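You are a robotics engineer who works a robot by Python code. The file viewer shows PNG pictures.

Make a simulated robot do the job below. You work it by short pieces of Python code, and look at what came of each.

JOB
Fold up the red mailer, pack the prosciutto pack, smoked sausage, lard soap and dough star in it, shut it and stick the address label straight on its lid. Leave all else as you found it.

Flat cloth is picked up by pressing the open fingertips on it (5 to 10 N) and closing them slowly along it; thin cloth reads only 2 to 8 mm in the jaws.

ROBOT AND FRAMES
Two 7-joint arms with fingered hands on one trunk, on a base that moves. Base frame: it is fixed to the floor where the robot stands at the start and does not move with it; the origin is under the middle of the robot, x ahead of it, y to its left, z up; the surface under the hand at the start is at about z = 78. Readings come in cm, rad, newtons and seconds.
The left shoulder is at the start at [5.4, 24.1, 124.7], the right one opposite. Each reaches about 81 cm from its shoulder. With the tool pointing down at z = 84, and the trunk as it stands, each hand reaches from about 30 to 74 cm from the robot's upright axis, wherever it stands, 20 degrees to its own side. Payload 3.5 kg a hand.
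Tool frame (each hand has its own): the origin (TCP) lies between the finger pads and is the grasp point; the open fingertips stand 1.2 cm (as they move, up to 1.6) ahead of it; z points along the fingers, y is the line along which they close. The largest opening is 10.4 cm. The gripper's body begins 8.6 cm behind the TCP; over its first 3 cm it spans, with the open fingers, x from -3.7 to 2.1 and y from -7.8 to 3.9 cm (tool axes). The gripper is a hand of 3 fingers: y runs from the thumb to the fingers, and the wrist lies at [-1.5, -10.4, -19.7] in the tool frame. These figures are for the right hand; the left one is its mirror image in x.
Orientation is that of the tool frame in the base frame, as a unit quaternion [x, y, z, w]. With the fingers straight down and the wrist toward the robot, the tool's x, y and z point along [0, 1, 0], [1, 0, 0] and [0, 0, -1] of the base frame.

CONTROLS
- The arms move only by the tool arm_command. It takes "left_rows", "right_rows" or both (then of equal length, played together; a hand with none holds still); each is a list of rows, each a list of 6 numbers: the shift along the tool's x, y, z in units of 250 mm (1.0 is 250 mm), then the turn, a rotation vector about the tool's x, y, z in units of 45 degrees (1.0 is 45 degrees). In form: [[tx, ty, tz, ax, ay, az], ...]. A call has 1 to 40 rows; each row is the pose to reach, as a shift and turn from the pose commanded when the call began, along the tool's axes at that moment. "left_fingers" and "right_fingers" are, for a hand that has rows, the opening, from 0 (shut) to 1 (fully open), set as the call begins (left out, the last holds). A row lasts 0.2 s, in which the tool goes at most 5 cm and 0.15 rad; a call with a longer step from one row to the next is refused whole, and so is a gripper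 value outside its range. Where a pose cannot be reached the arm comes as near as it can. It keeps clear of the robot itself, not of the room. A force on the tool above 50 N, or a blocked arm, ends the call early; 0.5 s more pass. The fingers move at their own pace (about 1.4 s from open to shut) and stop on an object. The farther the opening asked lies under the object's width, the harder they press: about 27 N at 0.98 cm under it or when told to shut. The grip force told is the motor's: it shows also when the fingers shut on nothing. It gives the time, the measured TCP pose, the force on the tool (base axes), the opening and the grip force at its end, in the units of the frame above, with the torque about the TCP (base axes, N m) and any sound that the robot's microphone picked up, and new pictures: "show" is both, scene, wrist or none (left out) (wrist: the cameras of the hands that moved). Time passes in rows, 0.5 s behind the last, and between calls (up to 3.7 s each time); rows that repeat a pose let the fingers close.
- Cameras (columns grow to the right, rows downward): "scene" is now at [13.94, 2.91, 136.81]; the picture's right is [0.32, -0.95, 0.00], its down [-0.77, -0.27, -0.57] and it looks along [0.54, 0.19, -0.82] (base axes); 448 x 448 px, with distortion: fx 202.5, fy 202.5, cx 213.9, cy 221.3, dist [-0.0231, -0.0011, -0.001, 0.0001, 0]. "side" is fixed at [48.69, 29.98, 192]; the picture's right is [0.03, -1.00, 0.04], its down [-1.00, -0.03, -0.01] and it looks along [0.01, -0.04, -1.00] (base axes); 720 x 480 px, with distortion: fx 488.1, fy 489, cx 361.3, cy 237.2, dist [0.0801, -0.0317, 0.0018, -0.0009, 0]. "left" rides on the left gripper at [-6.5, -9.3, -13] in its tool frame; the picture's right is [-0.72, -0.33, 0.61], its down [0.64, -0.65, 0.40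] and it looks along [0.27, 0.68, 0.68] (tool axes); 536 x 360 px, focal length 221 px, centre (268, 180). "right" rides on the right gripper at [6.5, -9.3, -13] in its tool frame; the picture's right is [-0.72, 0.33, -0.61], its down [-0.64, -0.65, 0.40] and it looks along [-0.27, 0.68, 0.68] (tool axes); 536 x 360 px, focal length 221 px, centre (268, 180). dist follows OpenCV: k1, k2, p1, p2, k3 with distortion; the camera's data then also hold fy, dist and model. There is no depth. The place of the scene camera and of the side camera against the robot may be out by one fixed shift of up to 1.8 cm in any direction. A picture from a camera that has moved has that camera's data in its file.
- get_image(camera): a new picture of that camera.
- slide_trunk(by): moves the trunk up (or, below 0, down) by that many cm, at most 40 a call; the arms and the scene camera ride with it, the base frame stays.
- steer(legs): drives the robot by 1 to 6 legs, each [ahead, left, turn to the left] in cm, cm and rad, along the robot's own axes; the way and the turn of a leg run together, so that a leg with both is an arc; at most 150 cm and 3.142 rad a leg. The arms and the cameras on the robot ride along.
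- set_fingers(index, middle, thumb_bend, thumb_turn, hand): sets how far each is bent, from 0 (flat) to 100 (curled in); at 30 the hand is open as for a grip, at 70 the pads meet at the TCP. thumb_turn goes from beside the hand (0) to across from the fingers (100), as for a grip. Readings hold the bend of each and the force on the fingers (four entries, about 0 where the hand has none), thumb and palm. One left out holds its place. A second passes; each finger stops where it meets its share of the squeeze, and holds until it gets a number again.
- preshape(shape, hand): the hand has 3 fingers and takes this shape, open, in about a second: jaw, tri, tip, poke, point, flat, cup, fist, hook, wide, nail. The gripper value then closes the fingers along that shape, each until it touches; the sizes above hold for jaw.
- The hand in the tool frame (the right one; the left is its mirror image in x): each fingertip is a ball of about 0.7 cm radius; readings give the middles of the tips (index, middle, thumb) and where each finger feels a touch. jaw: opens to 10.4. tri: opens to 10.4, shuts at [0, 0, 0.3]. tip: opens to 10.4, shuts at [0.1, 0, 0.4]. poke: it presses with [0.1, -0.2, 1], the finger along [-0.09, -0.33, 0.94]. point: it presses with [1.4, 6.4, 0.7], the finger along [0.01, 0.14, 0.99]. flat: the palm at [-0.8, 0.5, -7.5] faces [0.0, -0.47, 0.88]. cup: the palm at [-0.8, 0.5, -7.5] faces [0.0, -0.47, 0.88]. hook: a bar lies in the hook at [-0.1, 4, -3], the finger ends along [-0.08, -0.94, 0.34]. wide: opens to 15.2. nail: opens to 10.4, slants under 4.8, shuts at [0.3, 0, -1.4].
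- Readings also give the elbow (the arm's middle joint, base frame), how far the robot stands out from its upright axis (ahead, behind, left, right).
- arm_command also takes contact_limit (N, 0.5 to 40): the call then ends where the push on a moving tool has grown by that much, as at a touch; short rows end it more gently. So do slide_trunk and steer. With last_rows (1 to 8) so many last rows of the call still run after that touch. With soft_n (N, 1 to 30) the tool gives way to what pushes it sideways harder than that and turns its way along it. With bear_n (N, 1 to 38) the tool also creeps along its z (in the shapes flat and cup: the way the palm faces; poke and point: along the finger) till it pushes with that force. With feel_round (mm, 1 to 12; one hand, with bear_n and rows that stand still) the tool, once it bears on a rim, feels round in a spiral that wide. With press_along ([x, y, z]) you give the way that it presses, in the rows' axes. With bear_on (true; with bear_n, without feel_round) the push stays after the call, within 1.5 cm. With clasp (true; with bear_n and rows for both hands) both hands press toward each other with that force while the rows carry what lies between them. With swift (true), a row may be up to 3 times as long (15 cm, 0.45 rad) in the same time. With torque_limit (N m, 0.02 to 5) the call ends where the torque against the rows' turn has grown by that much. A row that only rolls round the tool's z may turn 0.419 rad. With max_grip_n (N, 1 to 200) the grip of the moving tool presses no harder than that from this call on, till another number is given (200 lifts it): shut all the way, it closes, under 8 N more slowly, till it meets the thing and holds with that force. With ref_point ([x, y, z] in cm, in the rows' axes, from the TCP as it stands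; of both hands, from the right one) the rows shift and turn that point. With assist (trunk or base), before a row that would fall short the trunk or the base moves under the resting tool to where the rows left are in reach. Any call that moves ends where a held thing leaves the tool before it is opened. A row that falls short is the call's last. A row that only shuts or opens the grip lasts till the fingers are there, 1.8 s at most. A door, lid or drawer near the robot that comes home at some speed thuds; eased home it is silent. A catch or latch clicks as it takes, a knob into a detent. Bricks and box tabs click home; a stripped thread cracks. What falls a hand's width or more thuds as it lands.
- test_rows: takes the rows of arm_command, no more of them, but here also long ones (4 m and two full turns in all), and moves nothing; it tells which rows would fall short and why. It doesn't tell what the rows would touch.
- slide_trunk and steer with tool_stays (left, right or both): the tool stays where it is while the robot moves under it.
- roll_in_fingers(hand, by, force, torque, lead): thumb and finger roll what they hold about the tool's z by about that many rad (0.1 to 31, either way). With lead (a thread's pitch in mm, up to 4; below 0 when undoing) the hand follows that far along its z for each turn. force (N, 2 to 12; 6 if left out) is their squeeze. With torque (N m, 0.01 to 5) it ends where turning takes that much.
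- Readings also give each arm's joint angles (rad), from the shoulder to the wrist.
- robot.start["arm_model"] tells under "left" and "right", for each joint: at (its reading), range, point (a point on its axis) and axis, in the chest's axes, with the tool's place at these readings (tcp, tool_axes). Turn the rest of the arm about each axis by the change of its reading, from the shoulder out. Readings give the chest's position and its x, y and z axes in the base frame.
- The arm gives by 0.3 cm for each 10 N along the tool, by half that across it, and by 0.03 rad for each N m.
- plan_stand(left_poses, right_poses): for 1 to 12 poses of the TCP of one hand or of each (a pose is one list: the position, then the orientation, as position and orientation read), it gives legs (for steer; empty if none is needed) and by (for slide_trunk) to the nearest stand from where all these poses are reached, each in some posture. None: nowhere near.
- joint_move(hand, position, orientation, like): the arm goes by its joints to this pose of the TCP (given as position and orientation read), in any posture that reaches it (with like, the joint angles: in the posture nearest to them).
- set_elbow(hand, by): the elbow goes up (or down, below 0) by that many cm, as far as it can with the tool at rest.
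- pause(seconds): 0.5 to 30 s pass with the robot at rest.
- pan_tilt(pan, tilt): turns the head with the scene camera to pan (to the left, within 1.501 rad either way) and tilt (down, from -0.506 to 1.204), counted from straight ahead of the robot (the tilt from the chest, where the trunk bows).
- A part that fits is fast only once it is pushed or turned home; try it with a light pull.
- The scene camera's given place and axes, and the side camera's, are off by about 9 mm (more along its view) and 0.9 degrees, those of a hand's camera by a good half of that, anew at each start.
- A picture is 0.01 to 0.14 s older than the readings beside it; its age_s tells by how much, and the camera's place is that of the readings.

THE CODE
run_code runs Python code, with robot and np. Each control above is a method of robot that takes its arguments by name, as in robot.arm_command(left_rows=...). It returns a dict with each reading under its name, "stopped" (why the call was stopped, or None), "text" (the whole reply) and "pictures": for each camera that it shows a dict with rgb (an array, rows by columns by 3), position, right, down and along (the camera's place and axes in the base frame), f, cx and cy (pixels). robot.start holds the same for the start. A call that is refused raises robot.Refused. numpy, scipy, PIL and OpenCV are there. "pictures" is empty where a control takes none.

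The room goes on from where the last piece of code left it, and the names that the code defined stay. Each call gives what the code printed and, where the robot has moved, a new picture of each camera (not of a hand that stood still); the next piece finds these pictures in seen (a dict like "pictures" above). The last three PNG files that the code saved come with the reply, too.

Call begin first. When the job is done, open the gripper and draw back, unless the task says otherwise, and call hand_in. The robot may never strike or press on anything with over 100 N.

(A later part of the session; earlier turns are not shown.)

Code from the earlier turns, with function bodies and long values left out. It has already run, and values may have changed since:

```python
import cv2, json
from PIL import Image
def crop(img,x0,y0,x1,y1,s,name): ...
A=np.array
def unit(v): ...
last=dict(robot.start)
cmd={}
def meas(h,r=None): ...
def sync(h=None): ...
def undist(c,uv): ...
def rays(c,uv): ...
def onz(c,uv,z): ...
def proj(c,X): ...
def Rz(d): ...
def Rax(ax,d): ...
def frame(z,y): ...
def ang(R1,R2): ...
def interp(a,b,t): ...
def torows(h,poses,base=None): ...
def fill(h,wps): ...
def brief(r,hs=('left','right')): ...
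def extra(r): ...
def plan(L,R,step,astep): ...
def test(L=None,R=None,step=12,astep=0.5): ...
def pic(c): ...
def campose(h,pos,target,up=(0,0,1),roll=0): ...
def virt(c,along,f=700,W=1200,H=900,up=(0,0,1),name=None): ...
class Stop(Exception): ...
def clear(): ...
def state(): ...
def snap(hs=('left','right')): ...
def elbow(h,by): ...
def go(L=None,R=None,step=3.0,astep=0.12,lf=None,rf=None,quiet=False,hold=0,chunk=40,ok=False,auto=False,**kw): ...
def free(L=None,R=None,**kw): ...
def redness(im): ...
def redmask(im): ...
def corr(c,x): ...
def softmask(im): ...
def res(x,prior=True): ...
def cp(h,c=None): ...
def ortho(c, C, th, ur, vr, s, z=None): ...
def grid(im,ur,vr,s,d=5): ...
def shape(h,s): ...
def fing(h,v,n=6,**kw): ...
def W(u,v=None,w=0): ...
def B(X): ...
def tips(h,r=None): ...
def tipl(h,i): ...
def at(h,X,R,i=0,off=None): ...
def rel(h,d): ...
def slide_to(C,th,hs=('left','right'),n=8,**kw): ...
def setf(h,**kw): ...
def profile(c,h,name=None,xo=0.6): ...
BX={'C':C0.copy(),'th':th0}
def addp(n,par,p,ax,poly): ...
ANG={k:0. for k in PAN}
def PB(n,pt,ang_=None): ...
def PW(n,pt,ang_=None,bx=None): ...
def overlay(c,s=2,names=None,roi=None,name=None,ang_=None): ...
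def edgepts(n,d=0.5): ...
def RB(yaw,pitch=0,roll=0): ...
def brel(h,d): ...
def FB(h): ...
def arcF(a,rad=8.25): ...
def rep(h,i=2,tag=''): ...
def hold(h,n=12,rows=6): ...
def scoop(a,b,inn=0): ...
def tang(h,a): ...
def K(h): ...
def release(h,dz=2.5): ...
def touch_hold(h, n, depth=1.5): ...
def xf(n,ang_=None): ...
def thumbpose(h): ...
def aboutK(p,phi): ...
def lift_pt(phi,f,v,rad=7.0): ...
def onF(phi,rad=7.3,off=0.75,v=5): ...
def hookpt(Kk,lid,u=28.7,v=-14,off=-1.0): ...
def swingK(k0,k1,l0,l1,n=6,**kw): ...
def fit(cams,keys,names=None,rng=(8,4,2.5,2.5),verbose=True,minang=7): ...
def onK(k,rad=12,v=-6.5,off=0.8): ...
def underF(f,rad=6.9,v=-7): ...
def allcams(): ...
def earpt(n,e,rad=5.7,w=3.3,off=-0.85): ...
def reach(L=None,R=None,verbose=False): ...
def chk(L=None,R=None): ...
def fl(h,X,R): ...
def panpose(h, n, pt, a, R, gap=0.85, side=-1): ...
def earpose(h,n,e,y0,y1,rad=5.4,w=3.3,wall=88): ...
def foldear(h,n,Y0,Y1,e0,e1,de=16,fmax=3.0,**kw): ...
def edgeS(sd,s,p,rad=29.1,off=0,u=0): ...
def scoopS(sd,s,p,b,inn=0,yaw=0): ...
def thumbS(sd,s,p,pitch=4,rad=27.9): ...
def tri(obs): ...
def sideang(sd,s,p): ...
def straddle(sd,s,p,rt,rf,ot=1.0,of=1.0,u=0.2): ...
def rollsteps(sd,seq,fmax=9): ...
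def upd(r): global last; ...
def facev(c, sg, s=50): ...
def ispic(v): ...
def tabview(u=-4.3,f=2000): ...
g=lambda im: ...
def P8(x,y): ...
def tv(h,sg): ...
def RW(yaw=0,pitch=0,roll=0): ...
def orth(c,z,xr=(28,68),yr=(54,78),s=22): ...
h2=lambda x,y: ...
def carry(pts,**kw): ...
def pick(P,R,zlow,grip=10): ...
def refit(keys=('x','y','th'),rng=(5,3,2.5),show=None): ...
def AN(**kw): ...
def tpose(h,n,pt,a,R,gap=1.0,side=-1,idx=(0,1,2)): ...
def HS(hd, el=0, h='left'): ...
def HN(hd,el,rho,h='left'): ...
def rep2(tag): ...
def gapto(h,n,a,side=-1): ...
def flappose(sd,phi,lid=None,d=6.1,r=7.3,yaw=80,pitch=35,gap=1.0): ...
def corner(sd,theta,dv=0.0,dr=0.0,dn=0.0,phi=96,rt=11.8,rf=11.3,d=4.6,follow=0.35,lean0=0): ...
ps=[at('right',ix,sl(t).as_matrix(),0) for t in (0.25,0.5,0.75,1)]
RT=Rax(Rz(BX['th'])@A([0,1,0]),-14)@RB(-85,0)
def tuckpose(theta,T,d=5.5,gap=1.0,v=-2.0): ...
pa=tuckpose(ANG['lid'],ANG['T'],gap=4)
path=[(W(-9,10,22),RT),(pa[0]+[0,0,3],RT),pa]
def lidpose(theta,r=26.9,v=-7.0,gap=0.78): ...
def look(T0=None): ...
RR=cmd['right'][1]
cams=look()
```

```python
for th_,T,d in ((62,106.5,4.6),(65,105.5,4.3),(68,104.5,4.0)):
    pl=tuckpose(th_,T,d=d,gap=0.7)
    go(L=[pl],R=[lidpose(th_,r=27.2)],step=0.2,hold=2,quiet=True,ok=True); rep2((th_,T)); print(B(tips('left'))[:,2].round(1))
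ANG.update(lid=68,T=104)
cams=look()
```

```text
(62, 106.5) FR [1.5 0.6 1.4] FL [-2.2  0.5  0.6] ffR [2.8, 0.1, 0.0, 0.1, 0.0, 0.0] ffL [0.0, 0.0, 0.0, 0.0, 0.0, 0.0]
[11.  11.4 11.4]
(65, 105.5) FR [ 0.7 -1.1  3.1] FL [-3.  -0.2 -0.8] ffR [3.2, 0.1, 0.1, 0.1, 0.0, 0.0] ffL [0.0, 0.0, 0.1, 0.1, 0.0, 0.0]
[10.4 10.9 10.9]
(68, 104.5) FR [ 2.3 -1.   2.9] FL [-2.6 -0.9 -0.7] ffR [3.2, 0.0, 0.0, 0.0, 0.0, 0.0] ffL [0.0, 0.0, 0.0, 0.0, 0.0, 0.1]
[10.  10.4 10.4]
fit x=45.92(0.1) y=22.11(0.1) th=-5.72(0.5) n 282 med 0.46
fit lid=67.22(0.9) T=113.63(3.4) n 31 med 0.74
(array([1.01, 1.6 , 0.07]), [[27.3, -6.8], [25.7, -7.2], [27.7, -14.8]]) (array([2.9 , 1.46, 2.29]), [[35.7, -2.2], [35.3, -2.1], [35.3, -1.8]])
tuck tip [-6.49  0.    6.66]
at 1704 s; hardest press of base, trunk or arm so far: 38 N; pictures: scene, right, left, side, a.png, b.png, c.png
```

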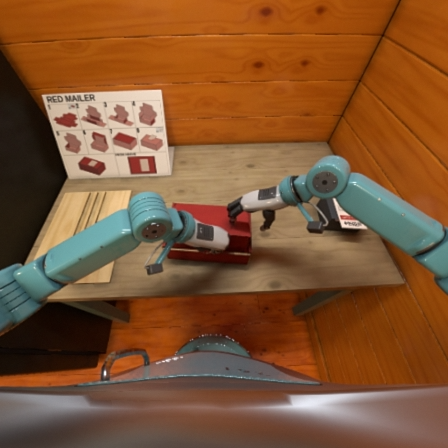

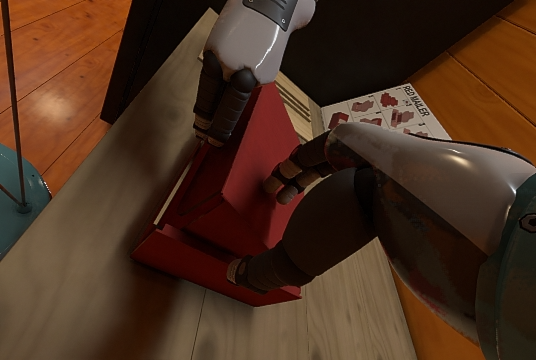

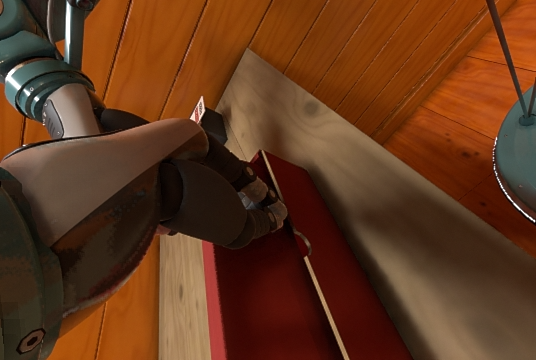

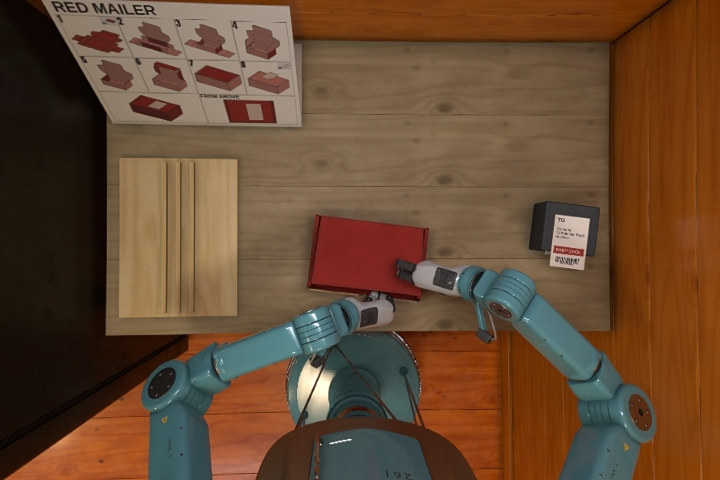

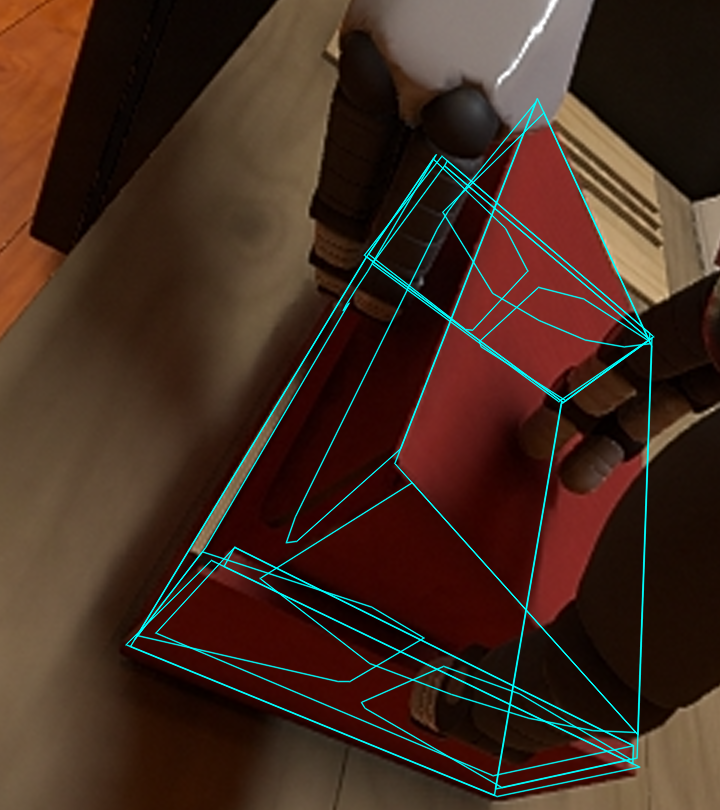

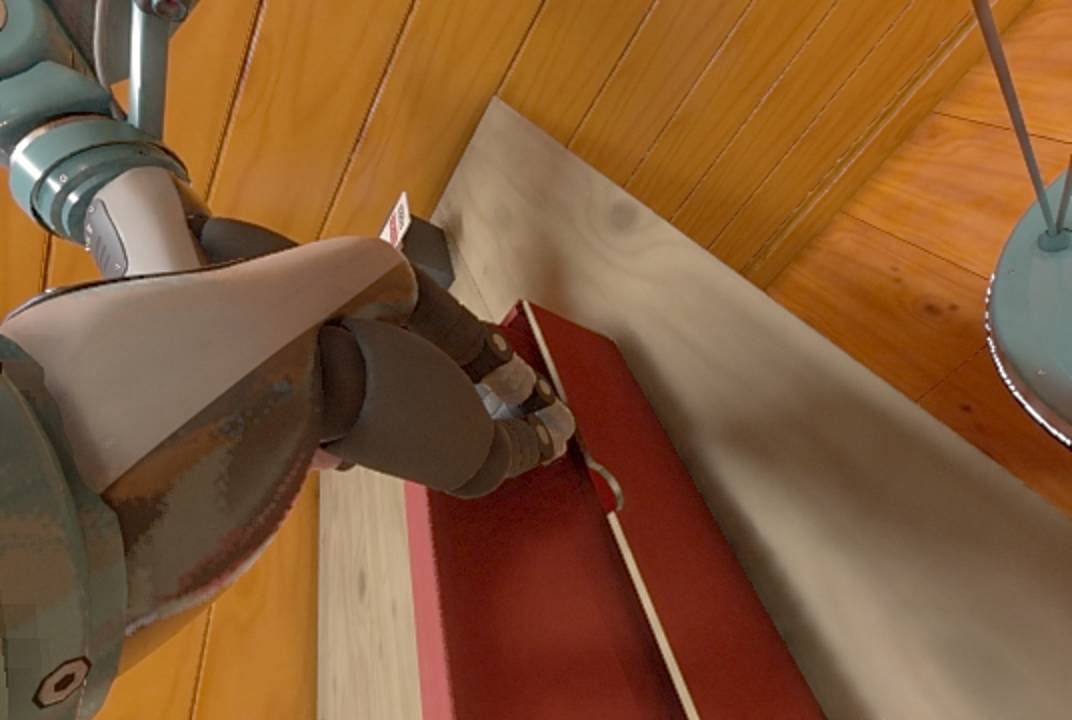

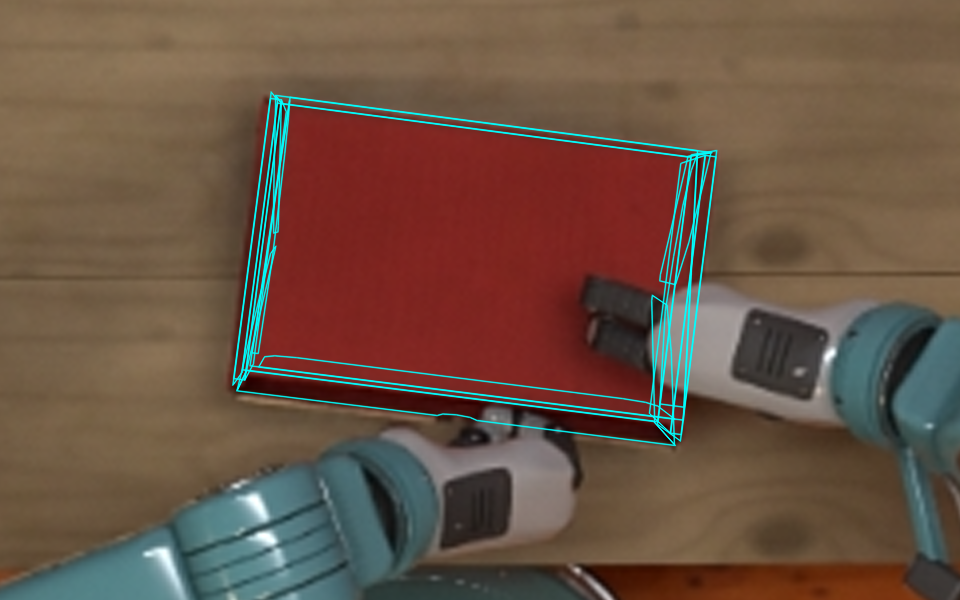

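```python
go(L=[tuckpose(71,103,d=3.4,gap=0.7)],R=[lidpose(71.5,r=27.2)],step=0.2,hold=1,quiet=True,ok=True); rep2(71)
go(L=[brel('left',[-3,0,1.5])],R=[lidpose(76,r=27.3)],step=0.4,hold=1,quiet=True,ok=True); rep2(76)
go(L=[brel('left',[-1,3,2])],R=[lidpose(81,r=27.4)],step=0.4,hold=1,quiet=True,ok=True); rep2(81)
for t in (85,88):
    go(R=[lidpose(t,r=27.5)],step=0.25,hold=2,quiet=True,ok=True); rep2(t); print(B(tips('right')).round(2).tolist())
    if np.linalg.norm(FB('right'))>9: break
ANG.update(lid=t,T=92)
free(L=[(W(-10,14,14),RB(-70,10))],quiet=True)
cams=allcams(); Image.fromarray(g(cams[3]['rgb'])).resize((1072,720),Image.BICUBIC).save('b.png'); Image.fromarray(g(cams[1]['rgb'])).resize((1072,720),Image.BICUBIC).save('a.png')
```

```text
71 FR [2.3 1.8 3.8] FL [-3.1 -0.2 -0.6] ffR [4.5, 0.0, 0.0, 0.0, 0.0, 0.1] ffL [0.1, 0.0, 0.0, 0.0, 0.1, 0.0]
76 FR [ 0.  -0.5  2.4] FL [ 0.8  0.1 -0.3] ffR [1.6, 0.0, 0.0, 0.0, 0.0, 0.0] ffL [0.0, 0.0, 0.1, 0.0, 0.0, 0.0]
81 FR [0.3 0.3 1.1] FL [-0.4  0.1  0.4] ffR [1.1, 0.0, 0.1, 0.0, 0.0, 0.1] ffL [0.0, 0.0, 0.0, 0.0, 0.1, 0.0]
85 FR [0.8 0.2 2.1] FL [ 0.3 -0.   0.5] ffR [2.0, 0.0, 0.0, 0.0, 0.1, 0.0] ffL [0.0, 0.0, 0.0, 0.0, 0.1, 0.0]
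[[-3.45, -6.93, 10.06], [-1.76, -7.2, 9.99], [-4.16, -14.8, 9.34]]
88 FR [0.4 0.  2. ] FL [-0.2  0.   0.1] ffR [1.9, 0.0, 0.0, 0.0, 0.0, 0.1] ffL [0.0, 0.0, 0.1, 0.1, 0.0, 0.0]
[[-3.56, -6.93, 9.69], [-1.87, -7.2, 9.62], [-4.25, -14.8, 8.95]]
left elbow [12.98, 66.03, 104.5] [7.44 8.36] None
at 1716 s; hardest press of base, trunk or arm so far: 38 N; pictures: scene, right, left, side, b.png, a.png
```

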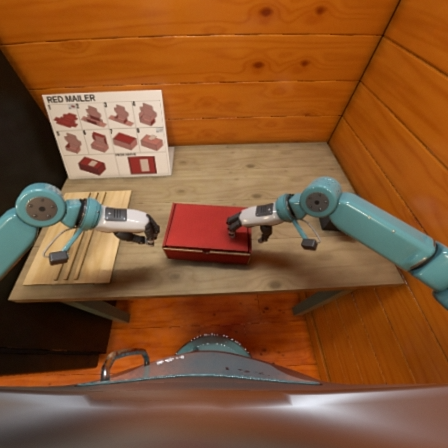

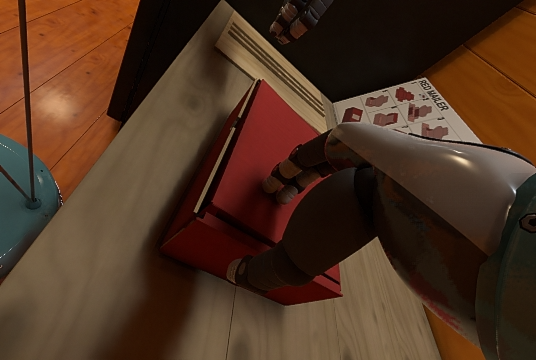

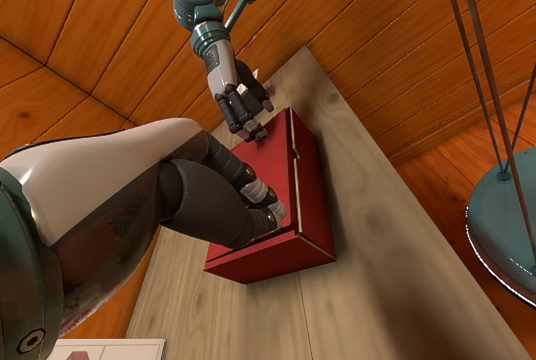

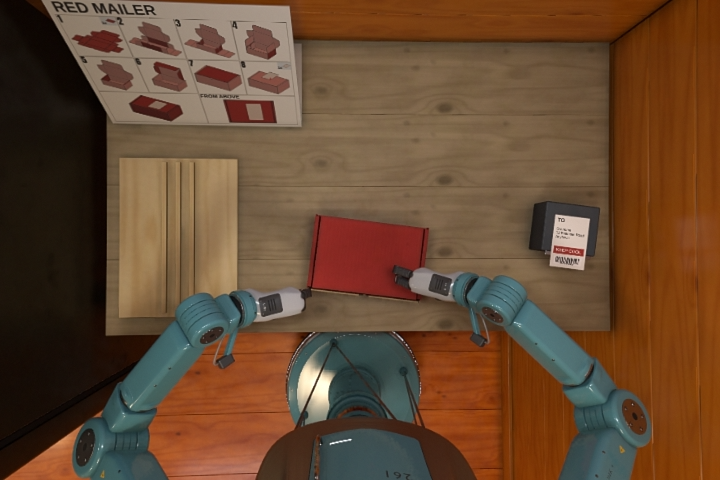

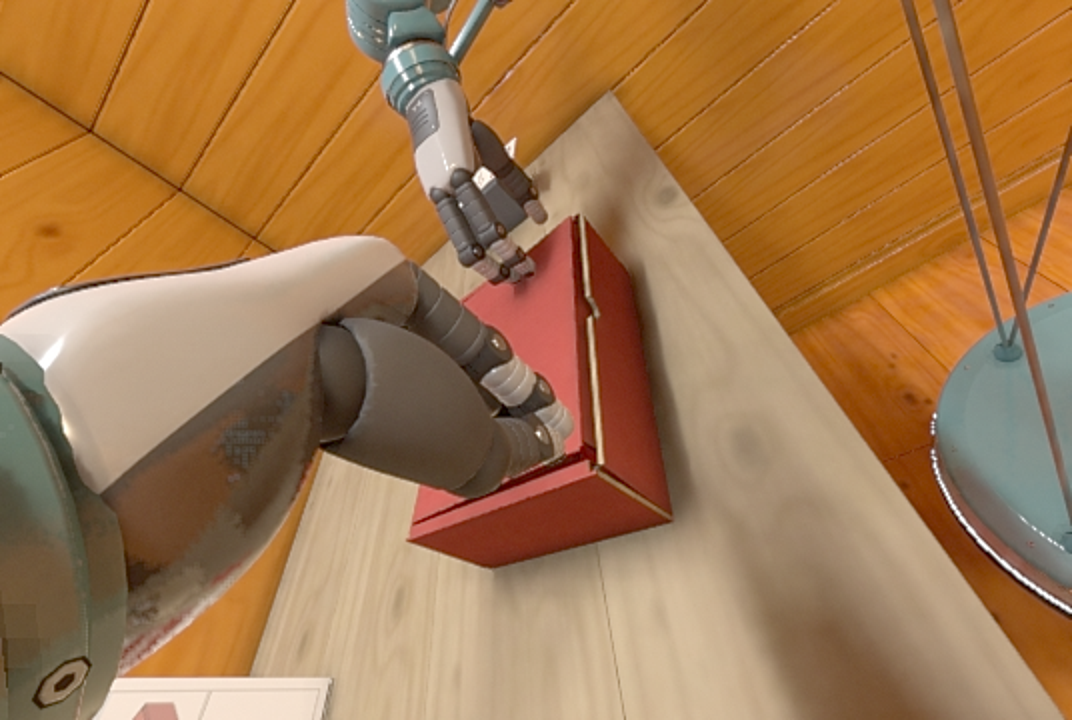

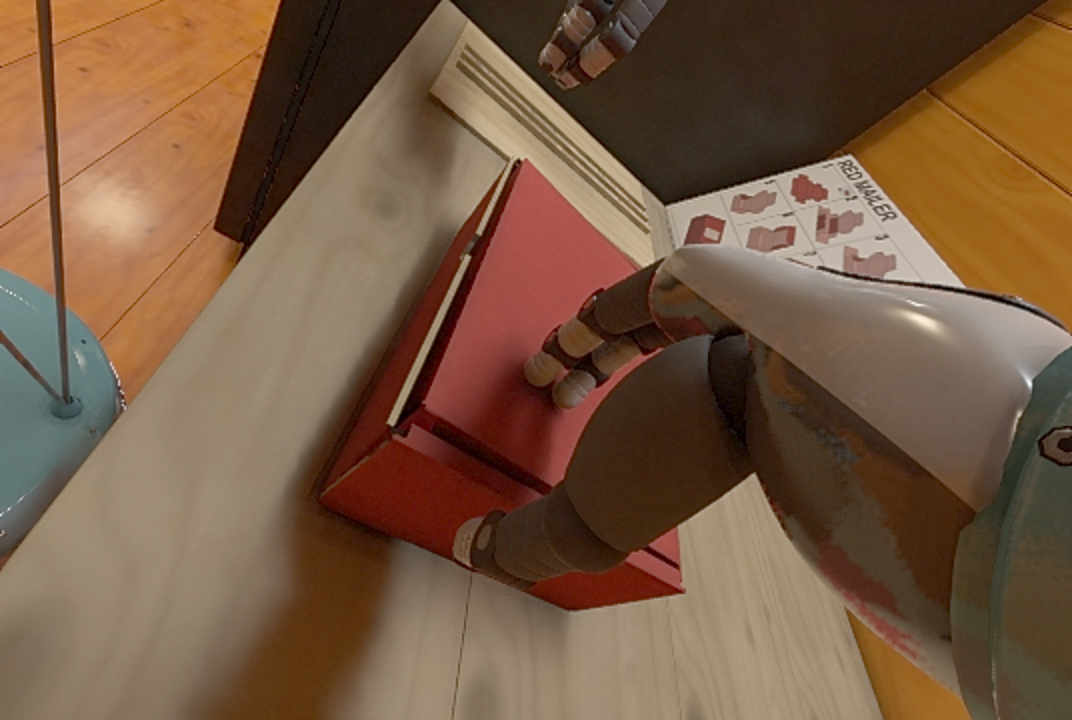

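```python
for k in range(6):
    go(R=[brel('right',[0,0,-0.22])],step=0.1,hold=3,quiet=True,ok=True); print(B(tips('right'))[:2].round(2).tolist(),FB('right'),last['right_finger forces'])
    if FB('right')[2]>7: break
cams=allcams(); Image.fromarray(g(cams[3]['rgb'])).resize((1072,720),Image.BICUBIC).save('b.png'); Image.fromarray(g(cams[1]['rgb'])).resize((1072,720),Image.BICUBIC).save('a.png')
```

```text
[[-3.62, -7.03, 9.35], [-1.86, -7.25, 9.26]] [-0.66 -0.35  1.54] [0.1, 1.3, 0.1, 0.0, 0.0, 0.0]
[[-3.73, -6.95, 9.0], [-1.87, -7.26, 9.01]] [-0.72  0.08  1.91] [0.0, 1.3, 0.0, 0.0, 0.0, 0.1]
[[-3.59, -6.88, 8.92], [-1.91, -7.13, 8.84]] [ 0.68 -0.14  1.84] [0.1, 2.4, 0.1, 0.0, 0.1, 0.1]
[[-3.67, -6.98, 8.64], [-1.98, -7.22, 8.56]] [0.86 0.12 1.98] [0.0, 2.4, 0.0, 0.0, 0.1, 0.1]
[[-3.68, -6.96, 8.62], [-2.0, -7.2, 8.55]] [-1.13 -0.56  6.33] [0.0, 6.6, 0.0, 0.0, 0.0, 0.0]
[[-3.6, -6.8, 8.63], [-1.9, -7.11, 8.67]] [-1.69 -1.2   9.79] [0.0, 9.7, 0.0, 0.0, 0.0, 0.1]
at 1724 s; hardest press of base, trunk or arm so far: 38 N; pictures: scene, right, side, b.png, a.png
```

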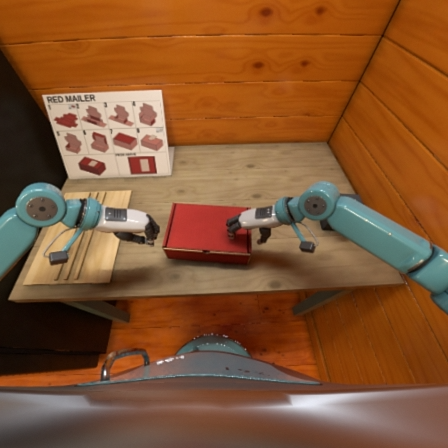

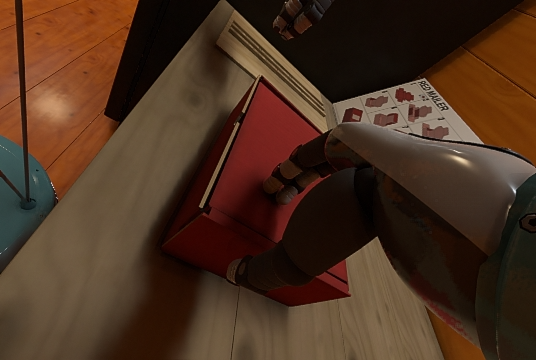

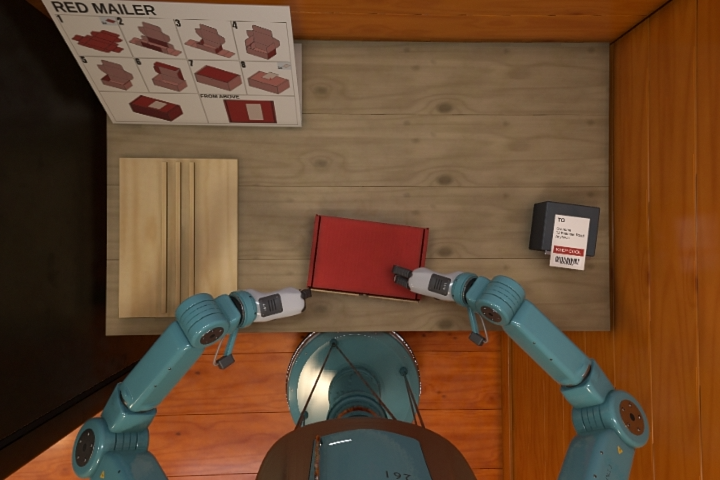

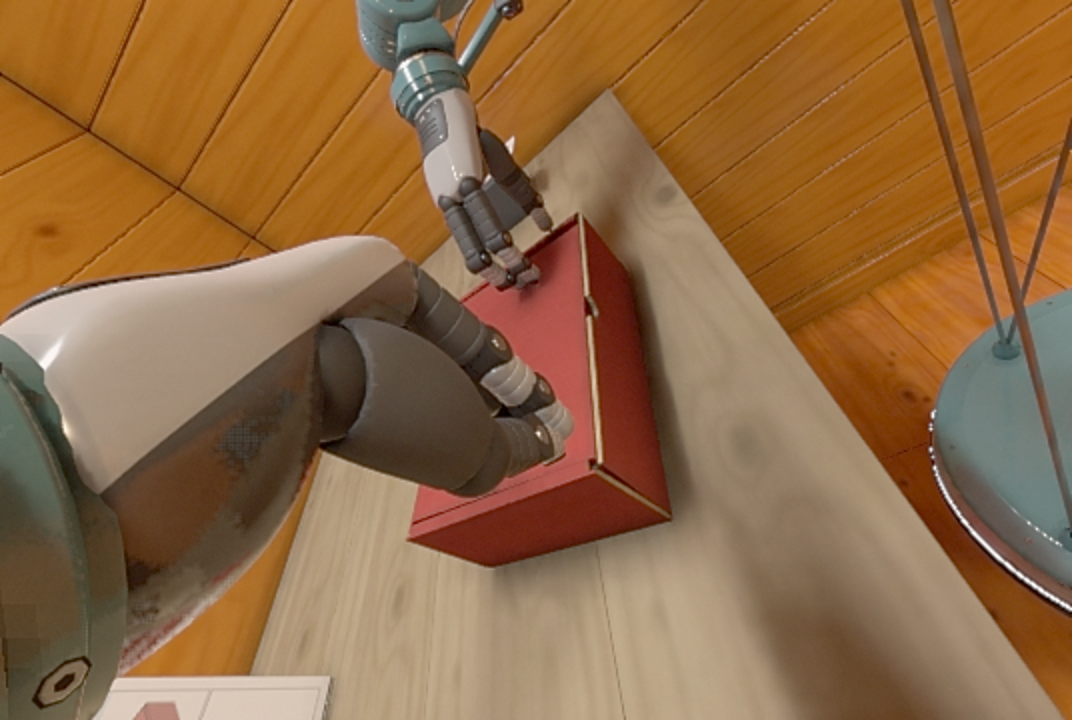

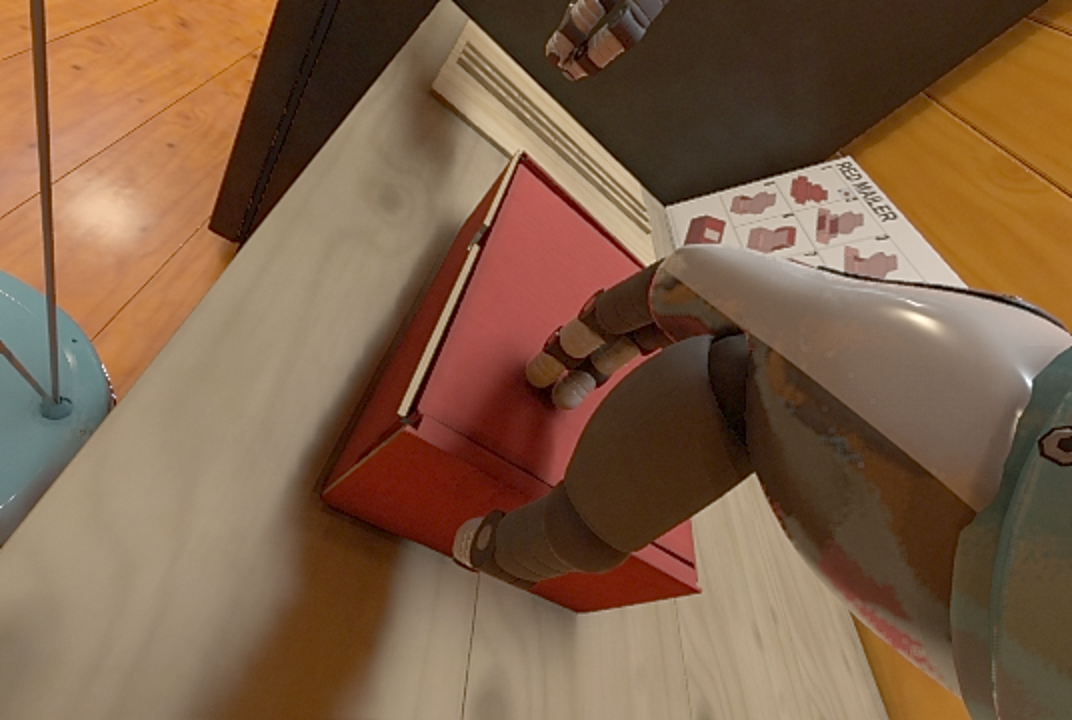

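```python
upd(robot.pause(seconds=15)); print(FB('right'))
for k in range(5):
    go(R=[brel('right',[0,0,0.25])],step=0.1,hold=3,quiet=True,ok=True); print(B(tips('right'))[:2,2].round(2).tolist(),FB('right'),last['right_finger forces'][:2])
go(R=[brel('right',[0,0,4])],step=1,quiet=True,ok=True)
free(R=[(W(-8,-16,14),RB(70,10))],quiet=True)
upd(robot.pause(seconds=5))
cams=allcams(); Image.fromarray(g(cams[3]['rgb'])).resize((1072,720),Image.BICUBIC).save('b.png'); Image.fromarray(g(cams[1]['rgb'])).resize((1072,720),Image.BICUBIC).save('a.png')
Image.fromarray(g(cv2.resize(cams[0]['rgb'][200:315,290:445],None,fx=7,fy=7,interpolation=cv2.INTER_CUBIC))).save('c.png'); state()
```

```text
[-2.65 -3.43 10.68]
[8.64, 8.61] [-0.7  -2.47  6.39] [0.0, 5.9]
[8.72, 8.63] [0.02 0.16 3.5 ] [0.0, 2.8]
[8.9, 8.82] [-0.05  0.16 -0.32] [0.0, 0.1]
[9.16, 9.08] [-0.41 -0.11 -0.21] [0.1, 0.0]
[9.44, 9.36] [-0.13  0.28 -0.26] [0.0, 0.0]
right elbow [11.33, -25.08, 107.23] [7.44 3.36] None
left [37.25 36.88 92.5 ] z [ 0.04 -0.17 -0.98] y [ 0.24 -0.96  0.17] elb [12.68, 65.96, 104.38] q [0.382, 0.77, -0.476, 2.047, 1.34, -1.178, -0.67] jaw 0.0
right [36.45  6.81 92.3 ] z [ 0.08  0.16 -0.98] y [0.42 0.89 0.18] elb [11.51, -25.13, 107.37] q [0.346, 0.929, -0.581, 2.185, 1.18, -0.946, -0.356] jaw 6.55
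clear [7.44 3.36] chest [2.07, 21.95, 125.49]
at 1754 s; hardest press of base, trunk or arm so far: 38 N; pictures: scene, right, side, b.png, a.png, c.png
```

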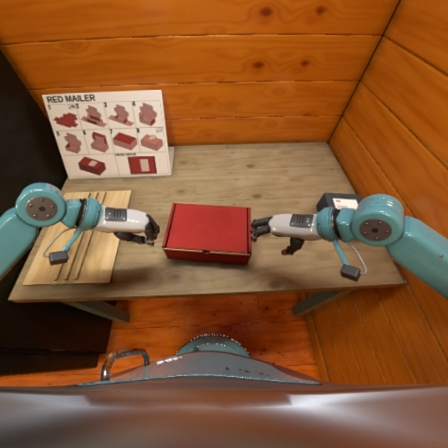

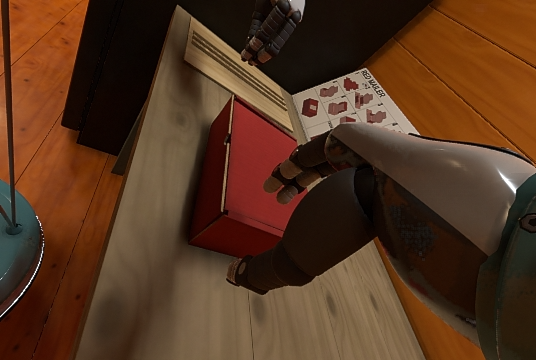

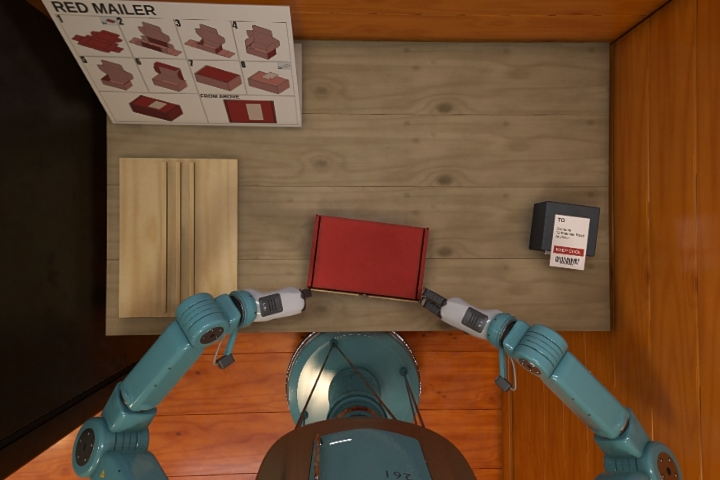

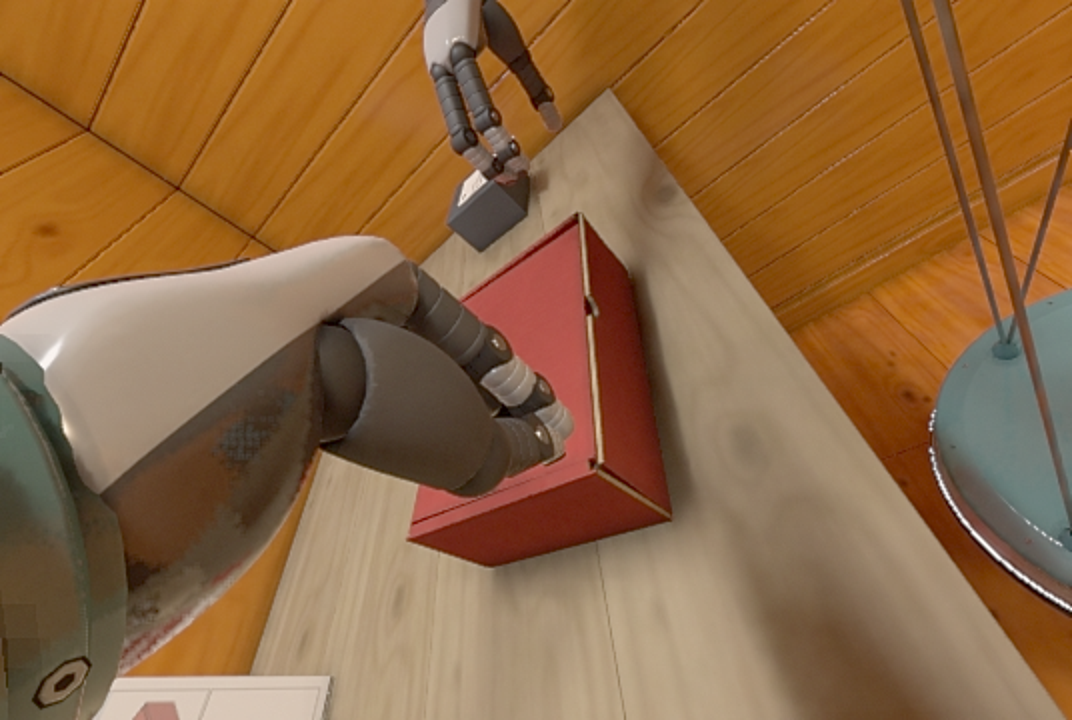

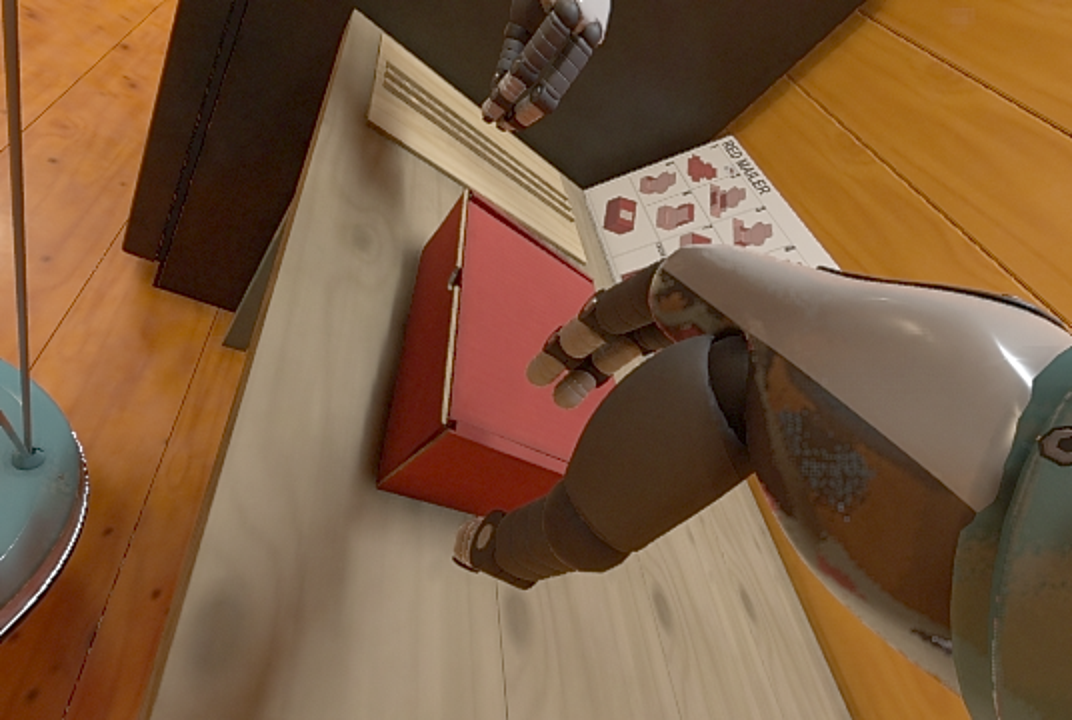

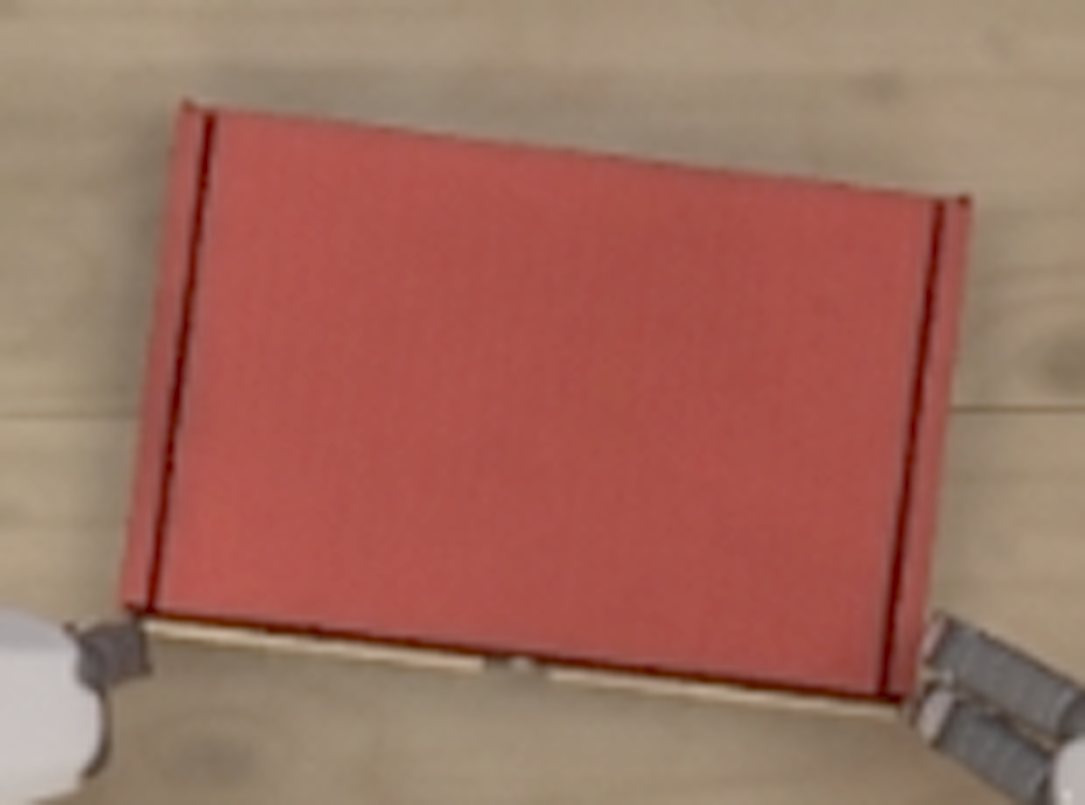

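```python
elbow('right',-8)
state()
print(clear())
from PIL import Image
cs=cp('side'); cn=cp('scene')
Image.fromarray(g(cs['rgb'])).resize((1440,960),Image.LANCZOS).save('side.png')
Image.fromarray(g(cn['rgb'])).resize((896,896),Image.LANCZOS).save('scene.png')
import inspect
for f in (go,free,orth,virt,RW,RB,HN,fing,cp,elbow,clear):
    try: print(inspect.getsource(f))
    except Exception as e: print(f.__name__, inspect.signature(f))
```

```text
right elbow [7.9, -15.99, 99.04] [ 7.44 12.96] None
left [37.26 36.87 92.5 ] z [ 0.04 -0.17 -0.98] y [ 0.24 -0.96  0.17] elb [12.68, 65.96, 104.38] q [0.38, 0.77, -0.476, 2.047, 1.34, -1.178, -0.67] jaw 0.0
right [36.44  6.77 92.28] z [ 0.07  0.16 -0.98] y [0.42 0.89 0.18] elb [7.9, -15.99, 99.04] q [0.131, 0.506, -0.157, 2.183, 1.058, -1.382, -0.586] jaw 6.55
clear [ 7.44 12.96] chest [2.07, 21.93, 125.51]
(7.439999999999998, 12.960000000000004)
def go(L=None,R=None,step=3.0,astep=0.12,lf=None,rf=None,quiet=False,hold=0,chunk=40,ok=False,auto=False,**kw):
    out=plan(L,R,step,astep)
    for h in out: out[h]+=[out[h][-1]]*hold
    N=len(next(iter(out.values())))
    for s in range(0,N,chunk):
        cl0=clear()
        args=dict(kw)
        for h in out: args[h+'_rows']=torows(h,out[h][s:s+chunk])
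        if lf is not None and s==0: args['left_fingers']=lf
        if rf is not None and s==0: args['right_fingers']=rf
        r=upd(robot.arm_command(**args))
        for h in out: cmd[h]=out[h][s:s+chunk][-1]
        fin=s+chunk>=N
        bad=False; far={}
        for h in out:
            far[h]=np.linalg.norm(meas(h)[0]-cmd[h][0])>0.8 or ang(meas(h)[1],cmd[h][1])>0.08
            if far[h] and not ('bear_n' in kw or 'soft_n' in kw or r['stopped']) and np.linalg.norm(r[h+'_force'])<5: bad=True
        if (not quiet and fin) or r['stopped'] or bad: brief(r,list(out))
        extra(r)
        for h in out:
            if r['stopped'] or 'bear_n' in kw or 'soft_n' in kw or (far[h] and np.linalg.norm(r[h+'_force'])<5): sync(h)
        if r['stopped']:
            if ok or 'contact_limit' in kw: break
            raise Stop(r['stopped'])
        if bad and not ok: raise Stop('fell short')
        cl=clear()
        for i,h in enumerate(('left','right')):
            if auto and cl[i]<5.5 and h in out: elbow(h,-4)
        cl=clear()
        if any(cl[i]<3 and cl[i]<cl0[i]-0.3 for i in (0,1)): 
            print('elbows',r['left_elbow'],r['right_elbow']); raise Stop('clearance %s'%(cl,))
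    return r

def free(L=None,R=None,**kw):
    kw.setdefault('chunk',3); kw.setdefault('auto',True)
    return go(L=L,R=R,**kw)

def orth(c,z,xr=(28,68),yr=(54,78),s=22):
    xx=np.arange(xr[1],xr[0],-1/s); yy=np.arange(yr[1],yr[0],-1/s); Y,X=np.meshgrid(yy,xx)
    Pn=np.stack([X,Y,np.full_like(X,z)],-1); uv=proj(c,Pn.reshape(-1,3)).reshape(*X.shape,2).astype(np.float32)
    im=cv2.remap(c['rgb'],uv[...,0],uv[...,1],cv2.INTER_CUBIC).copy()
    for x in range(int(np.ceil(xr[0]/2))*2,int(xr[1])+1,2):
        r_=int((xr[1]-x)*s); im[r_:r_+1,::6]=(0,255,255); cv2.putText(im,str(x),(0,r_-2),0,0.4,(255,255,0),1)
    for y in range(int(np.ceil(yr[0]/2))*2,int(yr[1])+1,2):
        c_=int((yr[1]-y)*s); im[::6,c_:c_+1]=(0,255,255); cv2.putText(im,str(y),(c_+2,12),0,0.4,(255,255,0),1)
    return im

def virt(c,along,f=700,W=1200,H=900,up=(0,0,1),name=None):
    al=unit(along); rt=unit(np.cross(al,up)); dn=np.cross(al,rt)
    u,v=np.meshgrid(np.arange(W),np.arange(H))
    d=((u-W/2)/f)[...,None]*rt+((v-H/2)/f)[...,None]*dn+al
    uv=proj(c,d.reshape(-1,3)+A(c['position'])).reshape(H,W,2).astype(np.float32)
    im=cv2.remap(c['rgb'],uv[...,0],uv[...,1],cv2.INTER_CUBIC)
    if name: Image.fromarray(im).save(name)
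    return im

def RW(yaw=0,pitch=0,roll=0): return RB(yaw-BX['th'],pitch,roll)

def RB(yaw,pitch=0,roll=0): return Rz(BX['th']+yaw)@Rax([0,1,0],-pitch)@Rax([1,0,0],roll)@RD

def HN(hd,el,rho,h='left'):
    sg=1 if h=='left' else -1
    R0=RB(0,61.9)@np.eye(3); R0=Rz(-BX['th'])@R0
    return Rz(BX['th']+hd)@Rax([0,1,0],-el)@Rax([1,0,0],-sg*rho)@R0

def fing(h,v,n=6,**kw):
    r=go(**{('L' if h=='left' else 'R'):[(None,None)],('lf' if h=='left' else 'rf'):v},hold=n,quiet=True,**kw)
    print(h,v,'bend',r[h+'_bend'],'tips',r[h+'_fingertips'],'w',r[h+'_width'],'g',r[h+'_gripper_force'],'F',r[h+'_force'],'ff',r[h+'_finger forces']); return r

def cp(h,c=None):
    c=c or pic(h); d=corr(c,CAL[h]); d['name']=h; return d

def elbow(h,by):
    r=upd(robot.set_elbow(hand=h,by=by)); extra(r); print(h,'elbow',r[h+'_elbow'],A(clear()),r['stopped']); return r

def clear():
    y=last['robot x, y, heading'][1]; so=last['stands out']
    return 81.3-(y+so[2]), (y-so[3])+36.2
at 1755 s; hardest press of base, trunk or arm so far: 38 N; pictures: scene, side, side.png, scene.png
```

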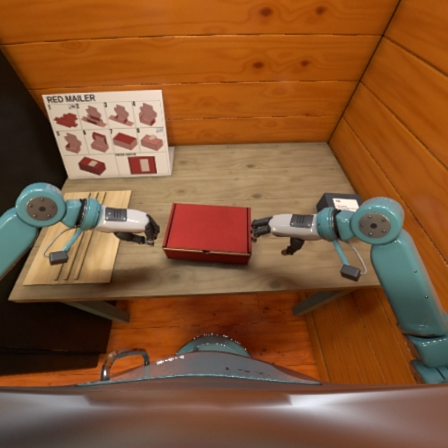

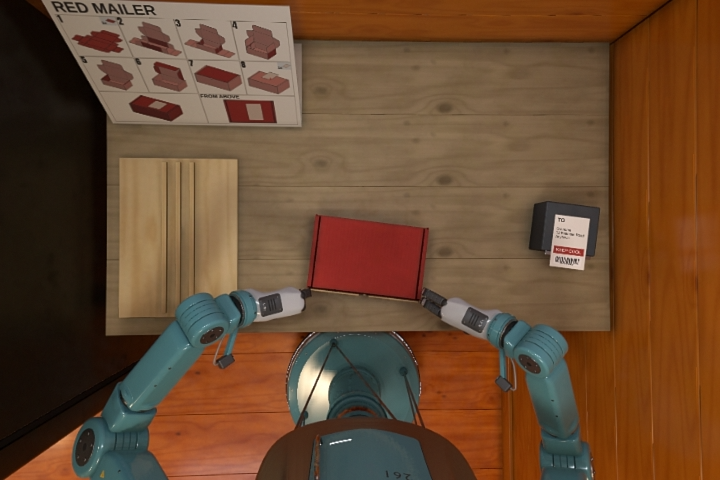

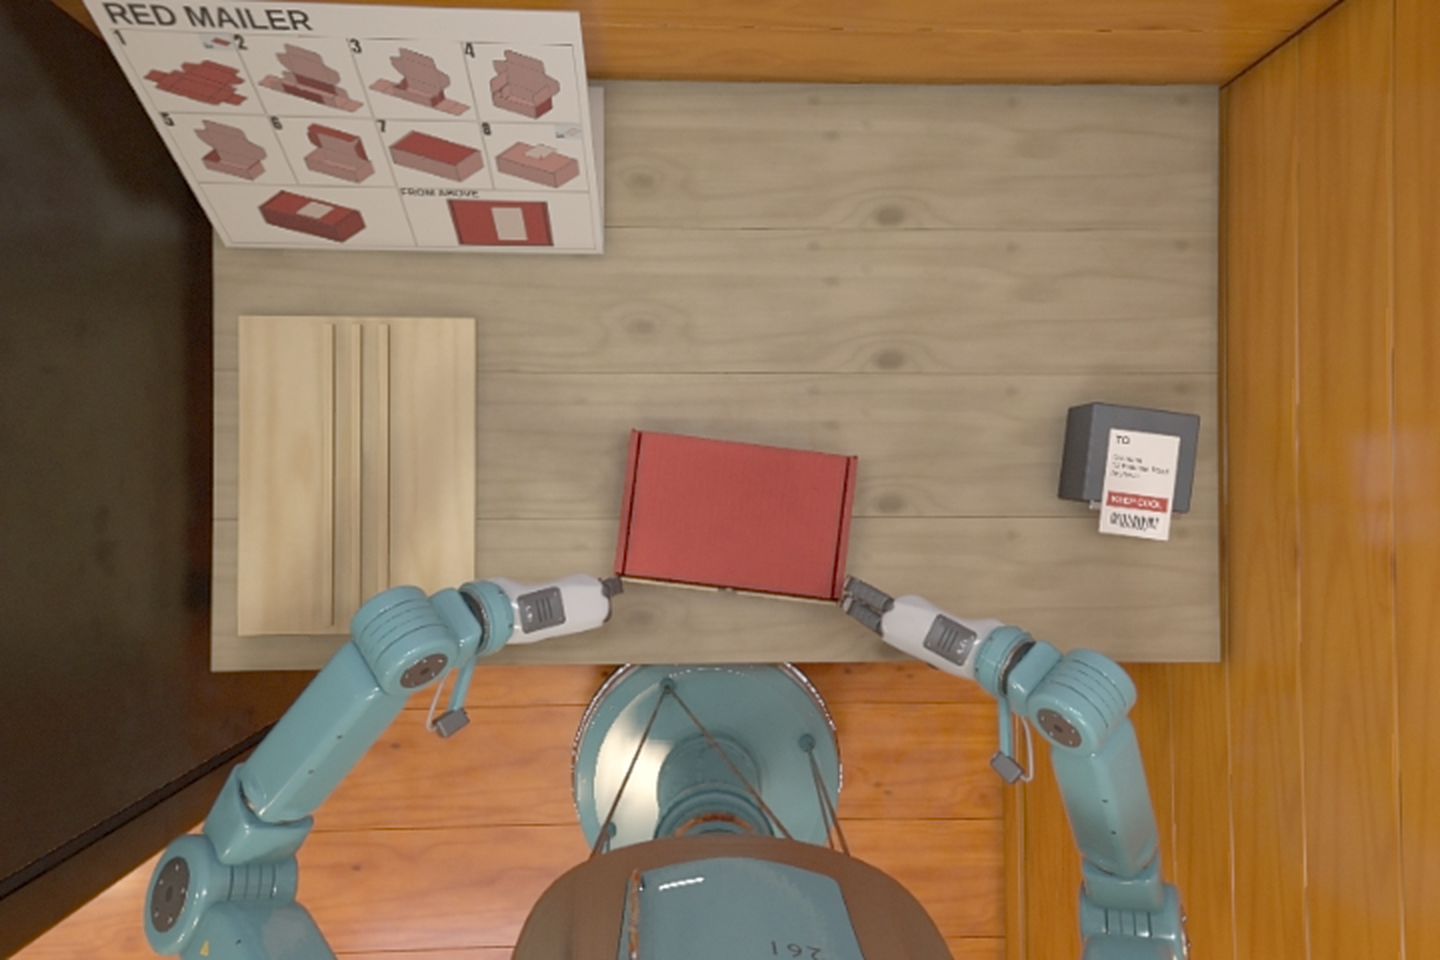

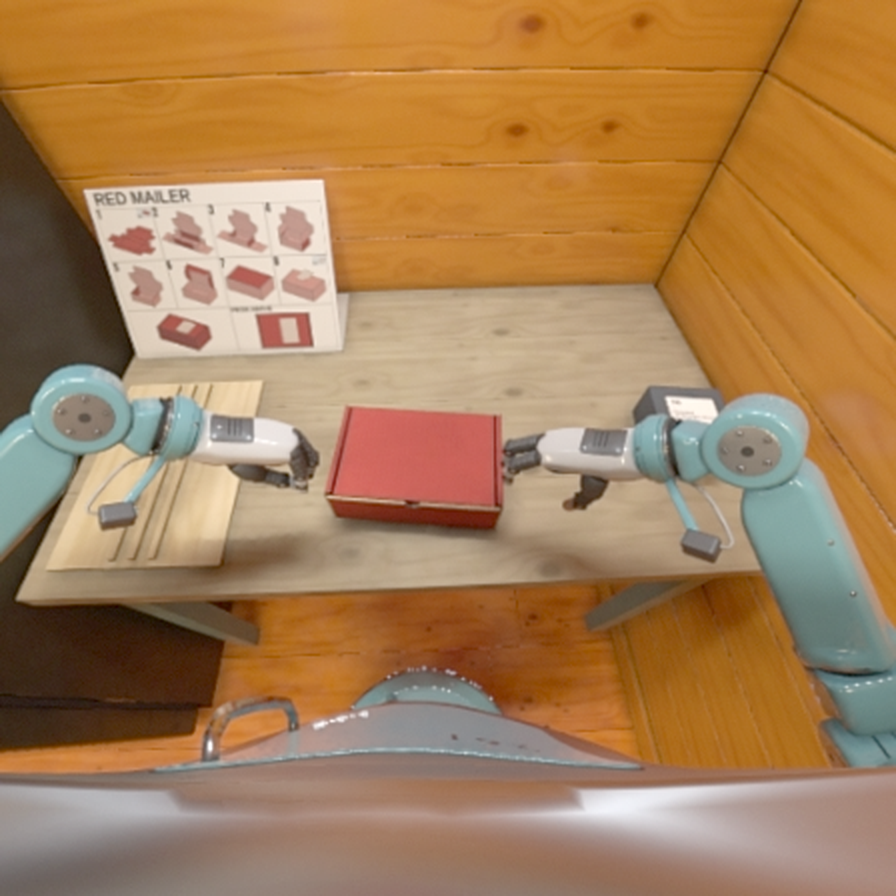

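```python
free(L=[(A([40,40,99]),RB(-60,10)),(A([55,50,99]),RW(-20,5)),(A([64,51,96]),RW(-15,15))])
c=cp('left'); print(c['position'],c['along'])
Image.fromarray(g(c['rgb'])).resize((1340,900),Image.LANCZOS).save('l.png')
```

```text
t=1760.1 | L p=[63.98 50.93 96.11] F=[-0.2  0.   0.1] w=0.00 ff=[0.1 0.1 0.1 0.1 0.1 0. ]
[ 50.02  48.4  106.27] [ 0.87  0.03 -0.49]
at 1760 s; hardest press of base, trunk or arm so far: 38 N; pictures: scene, left, side, l.png
```

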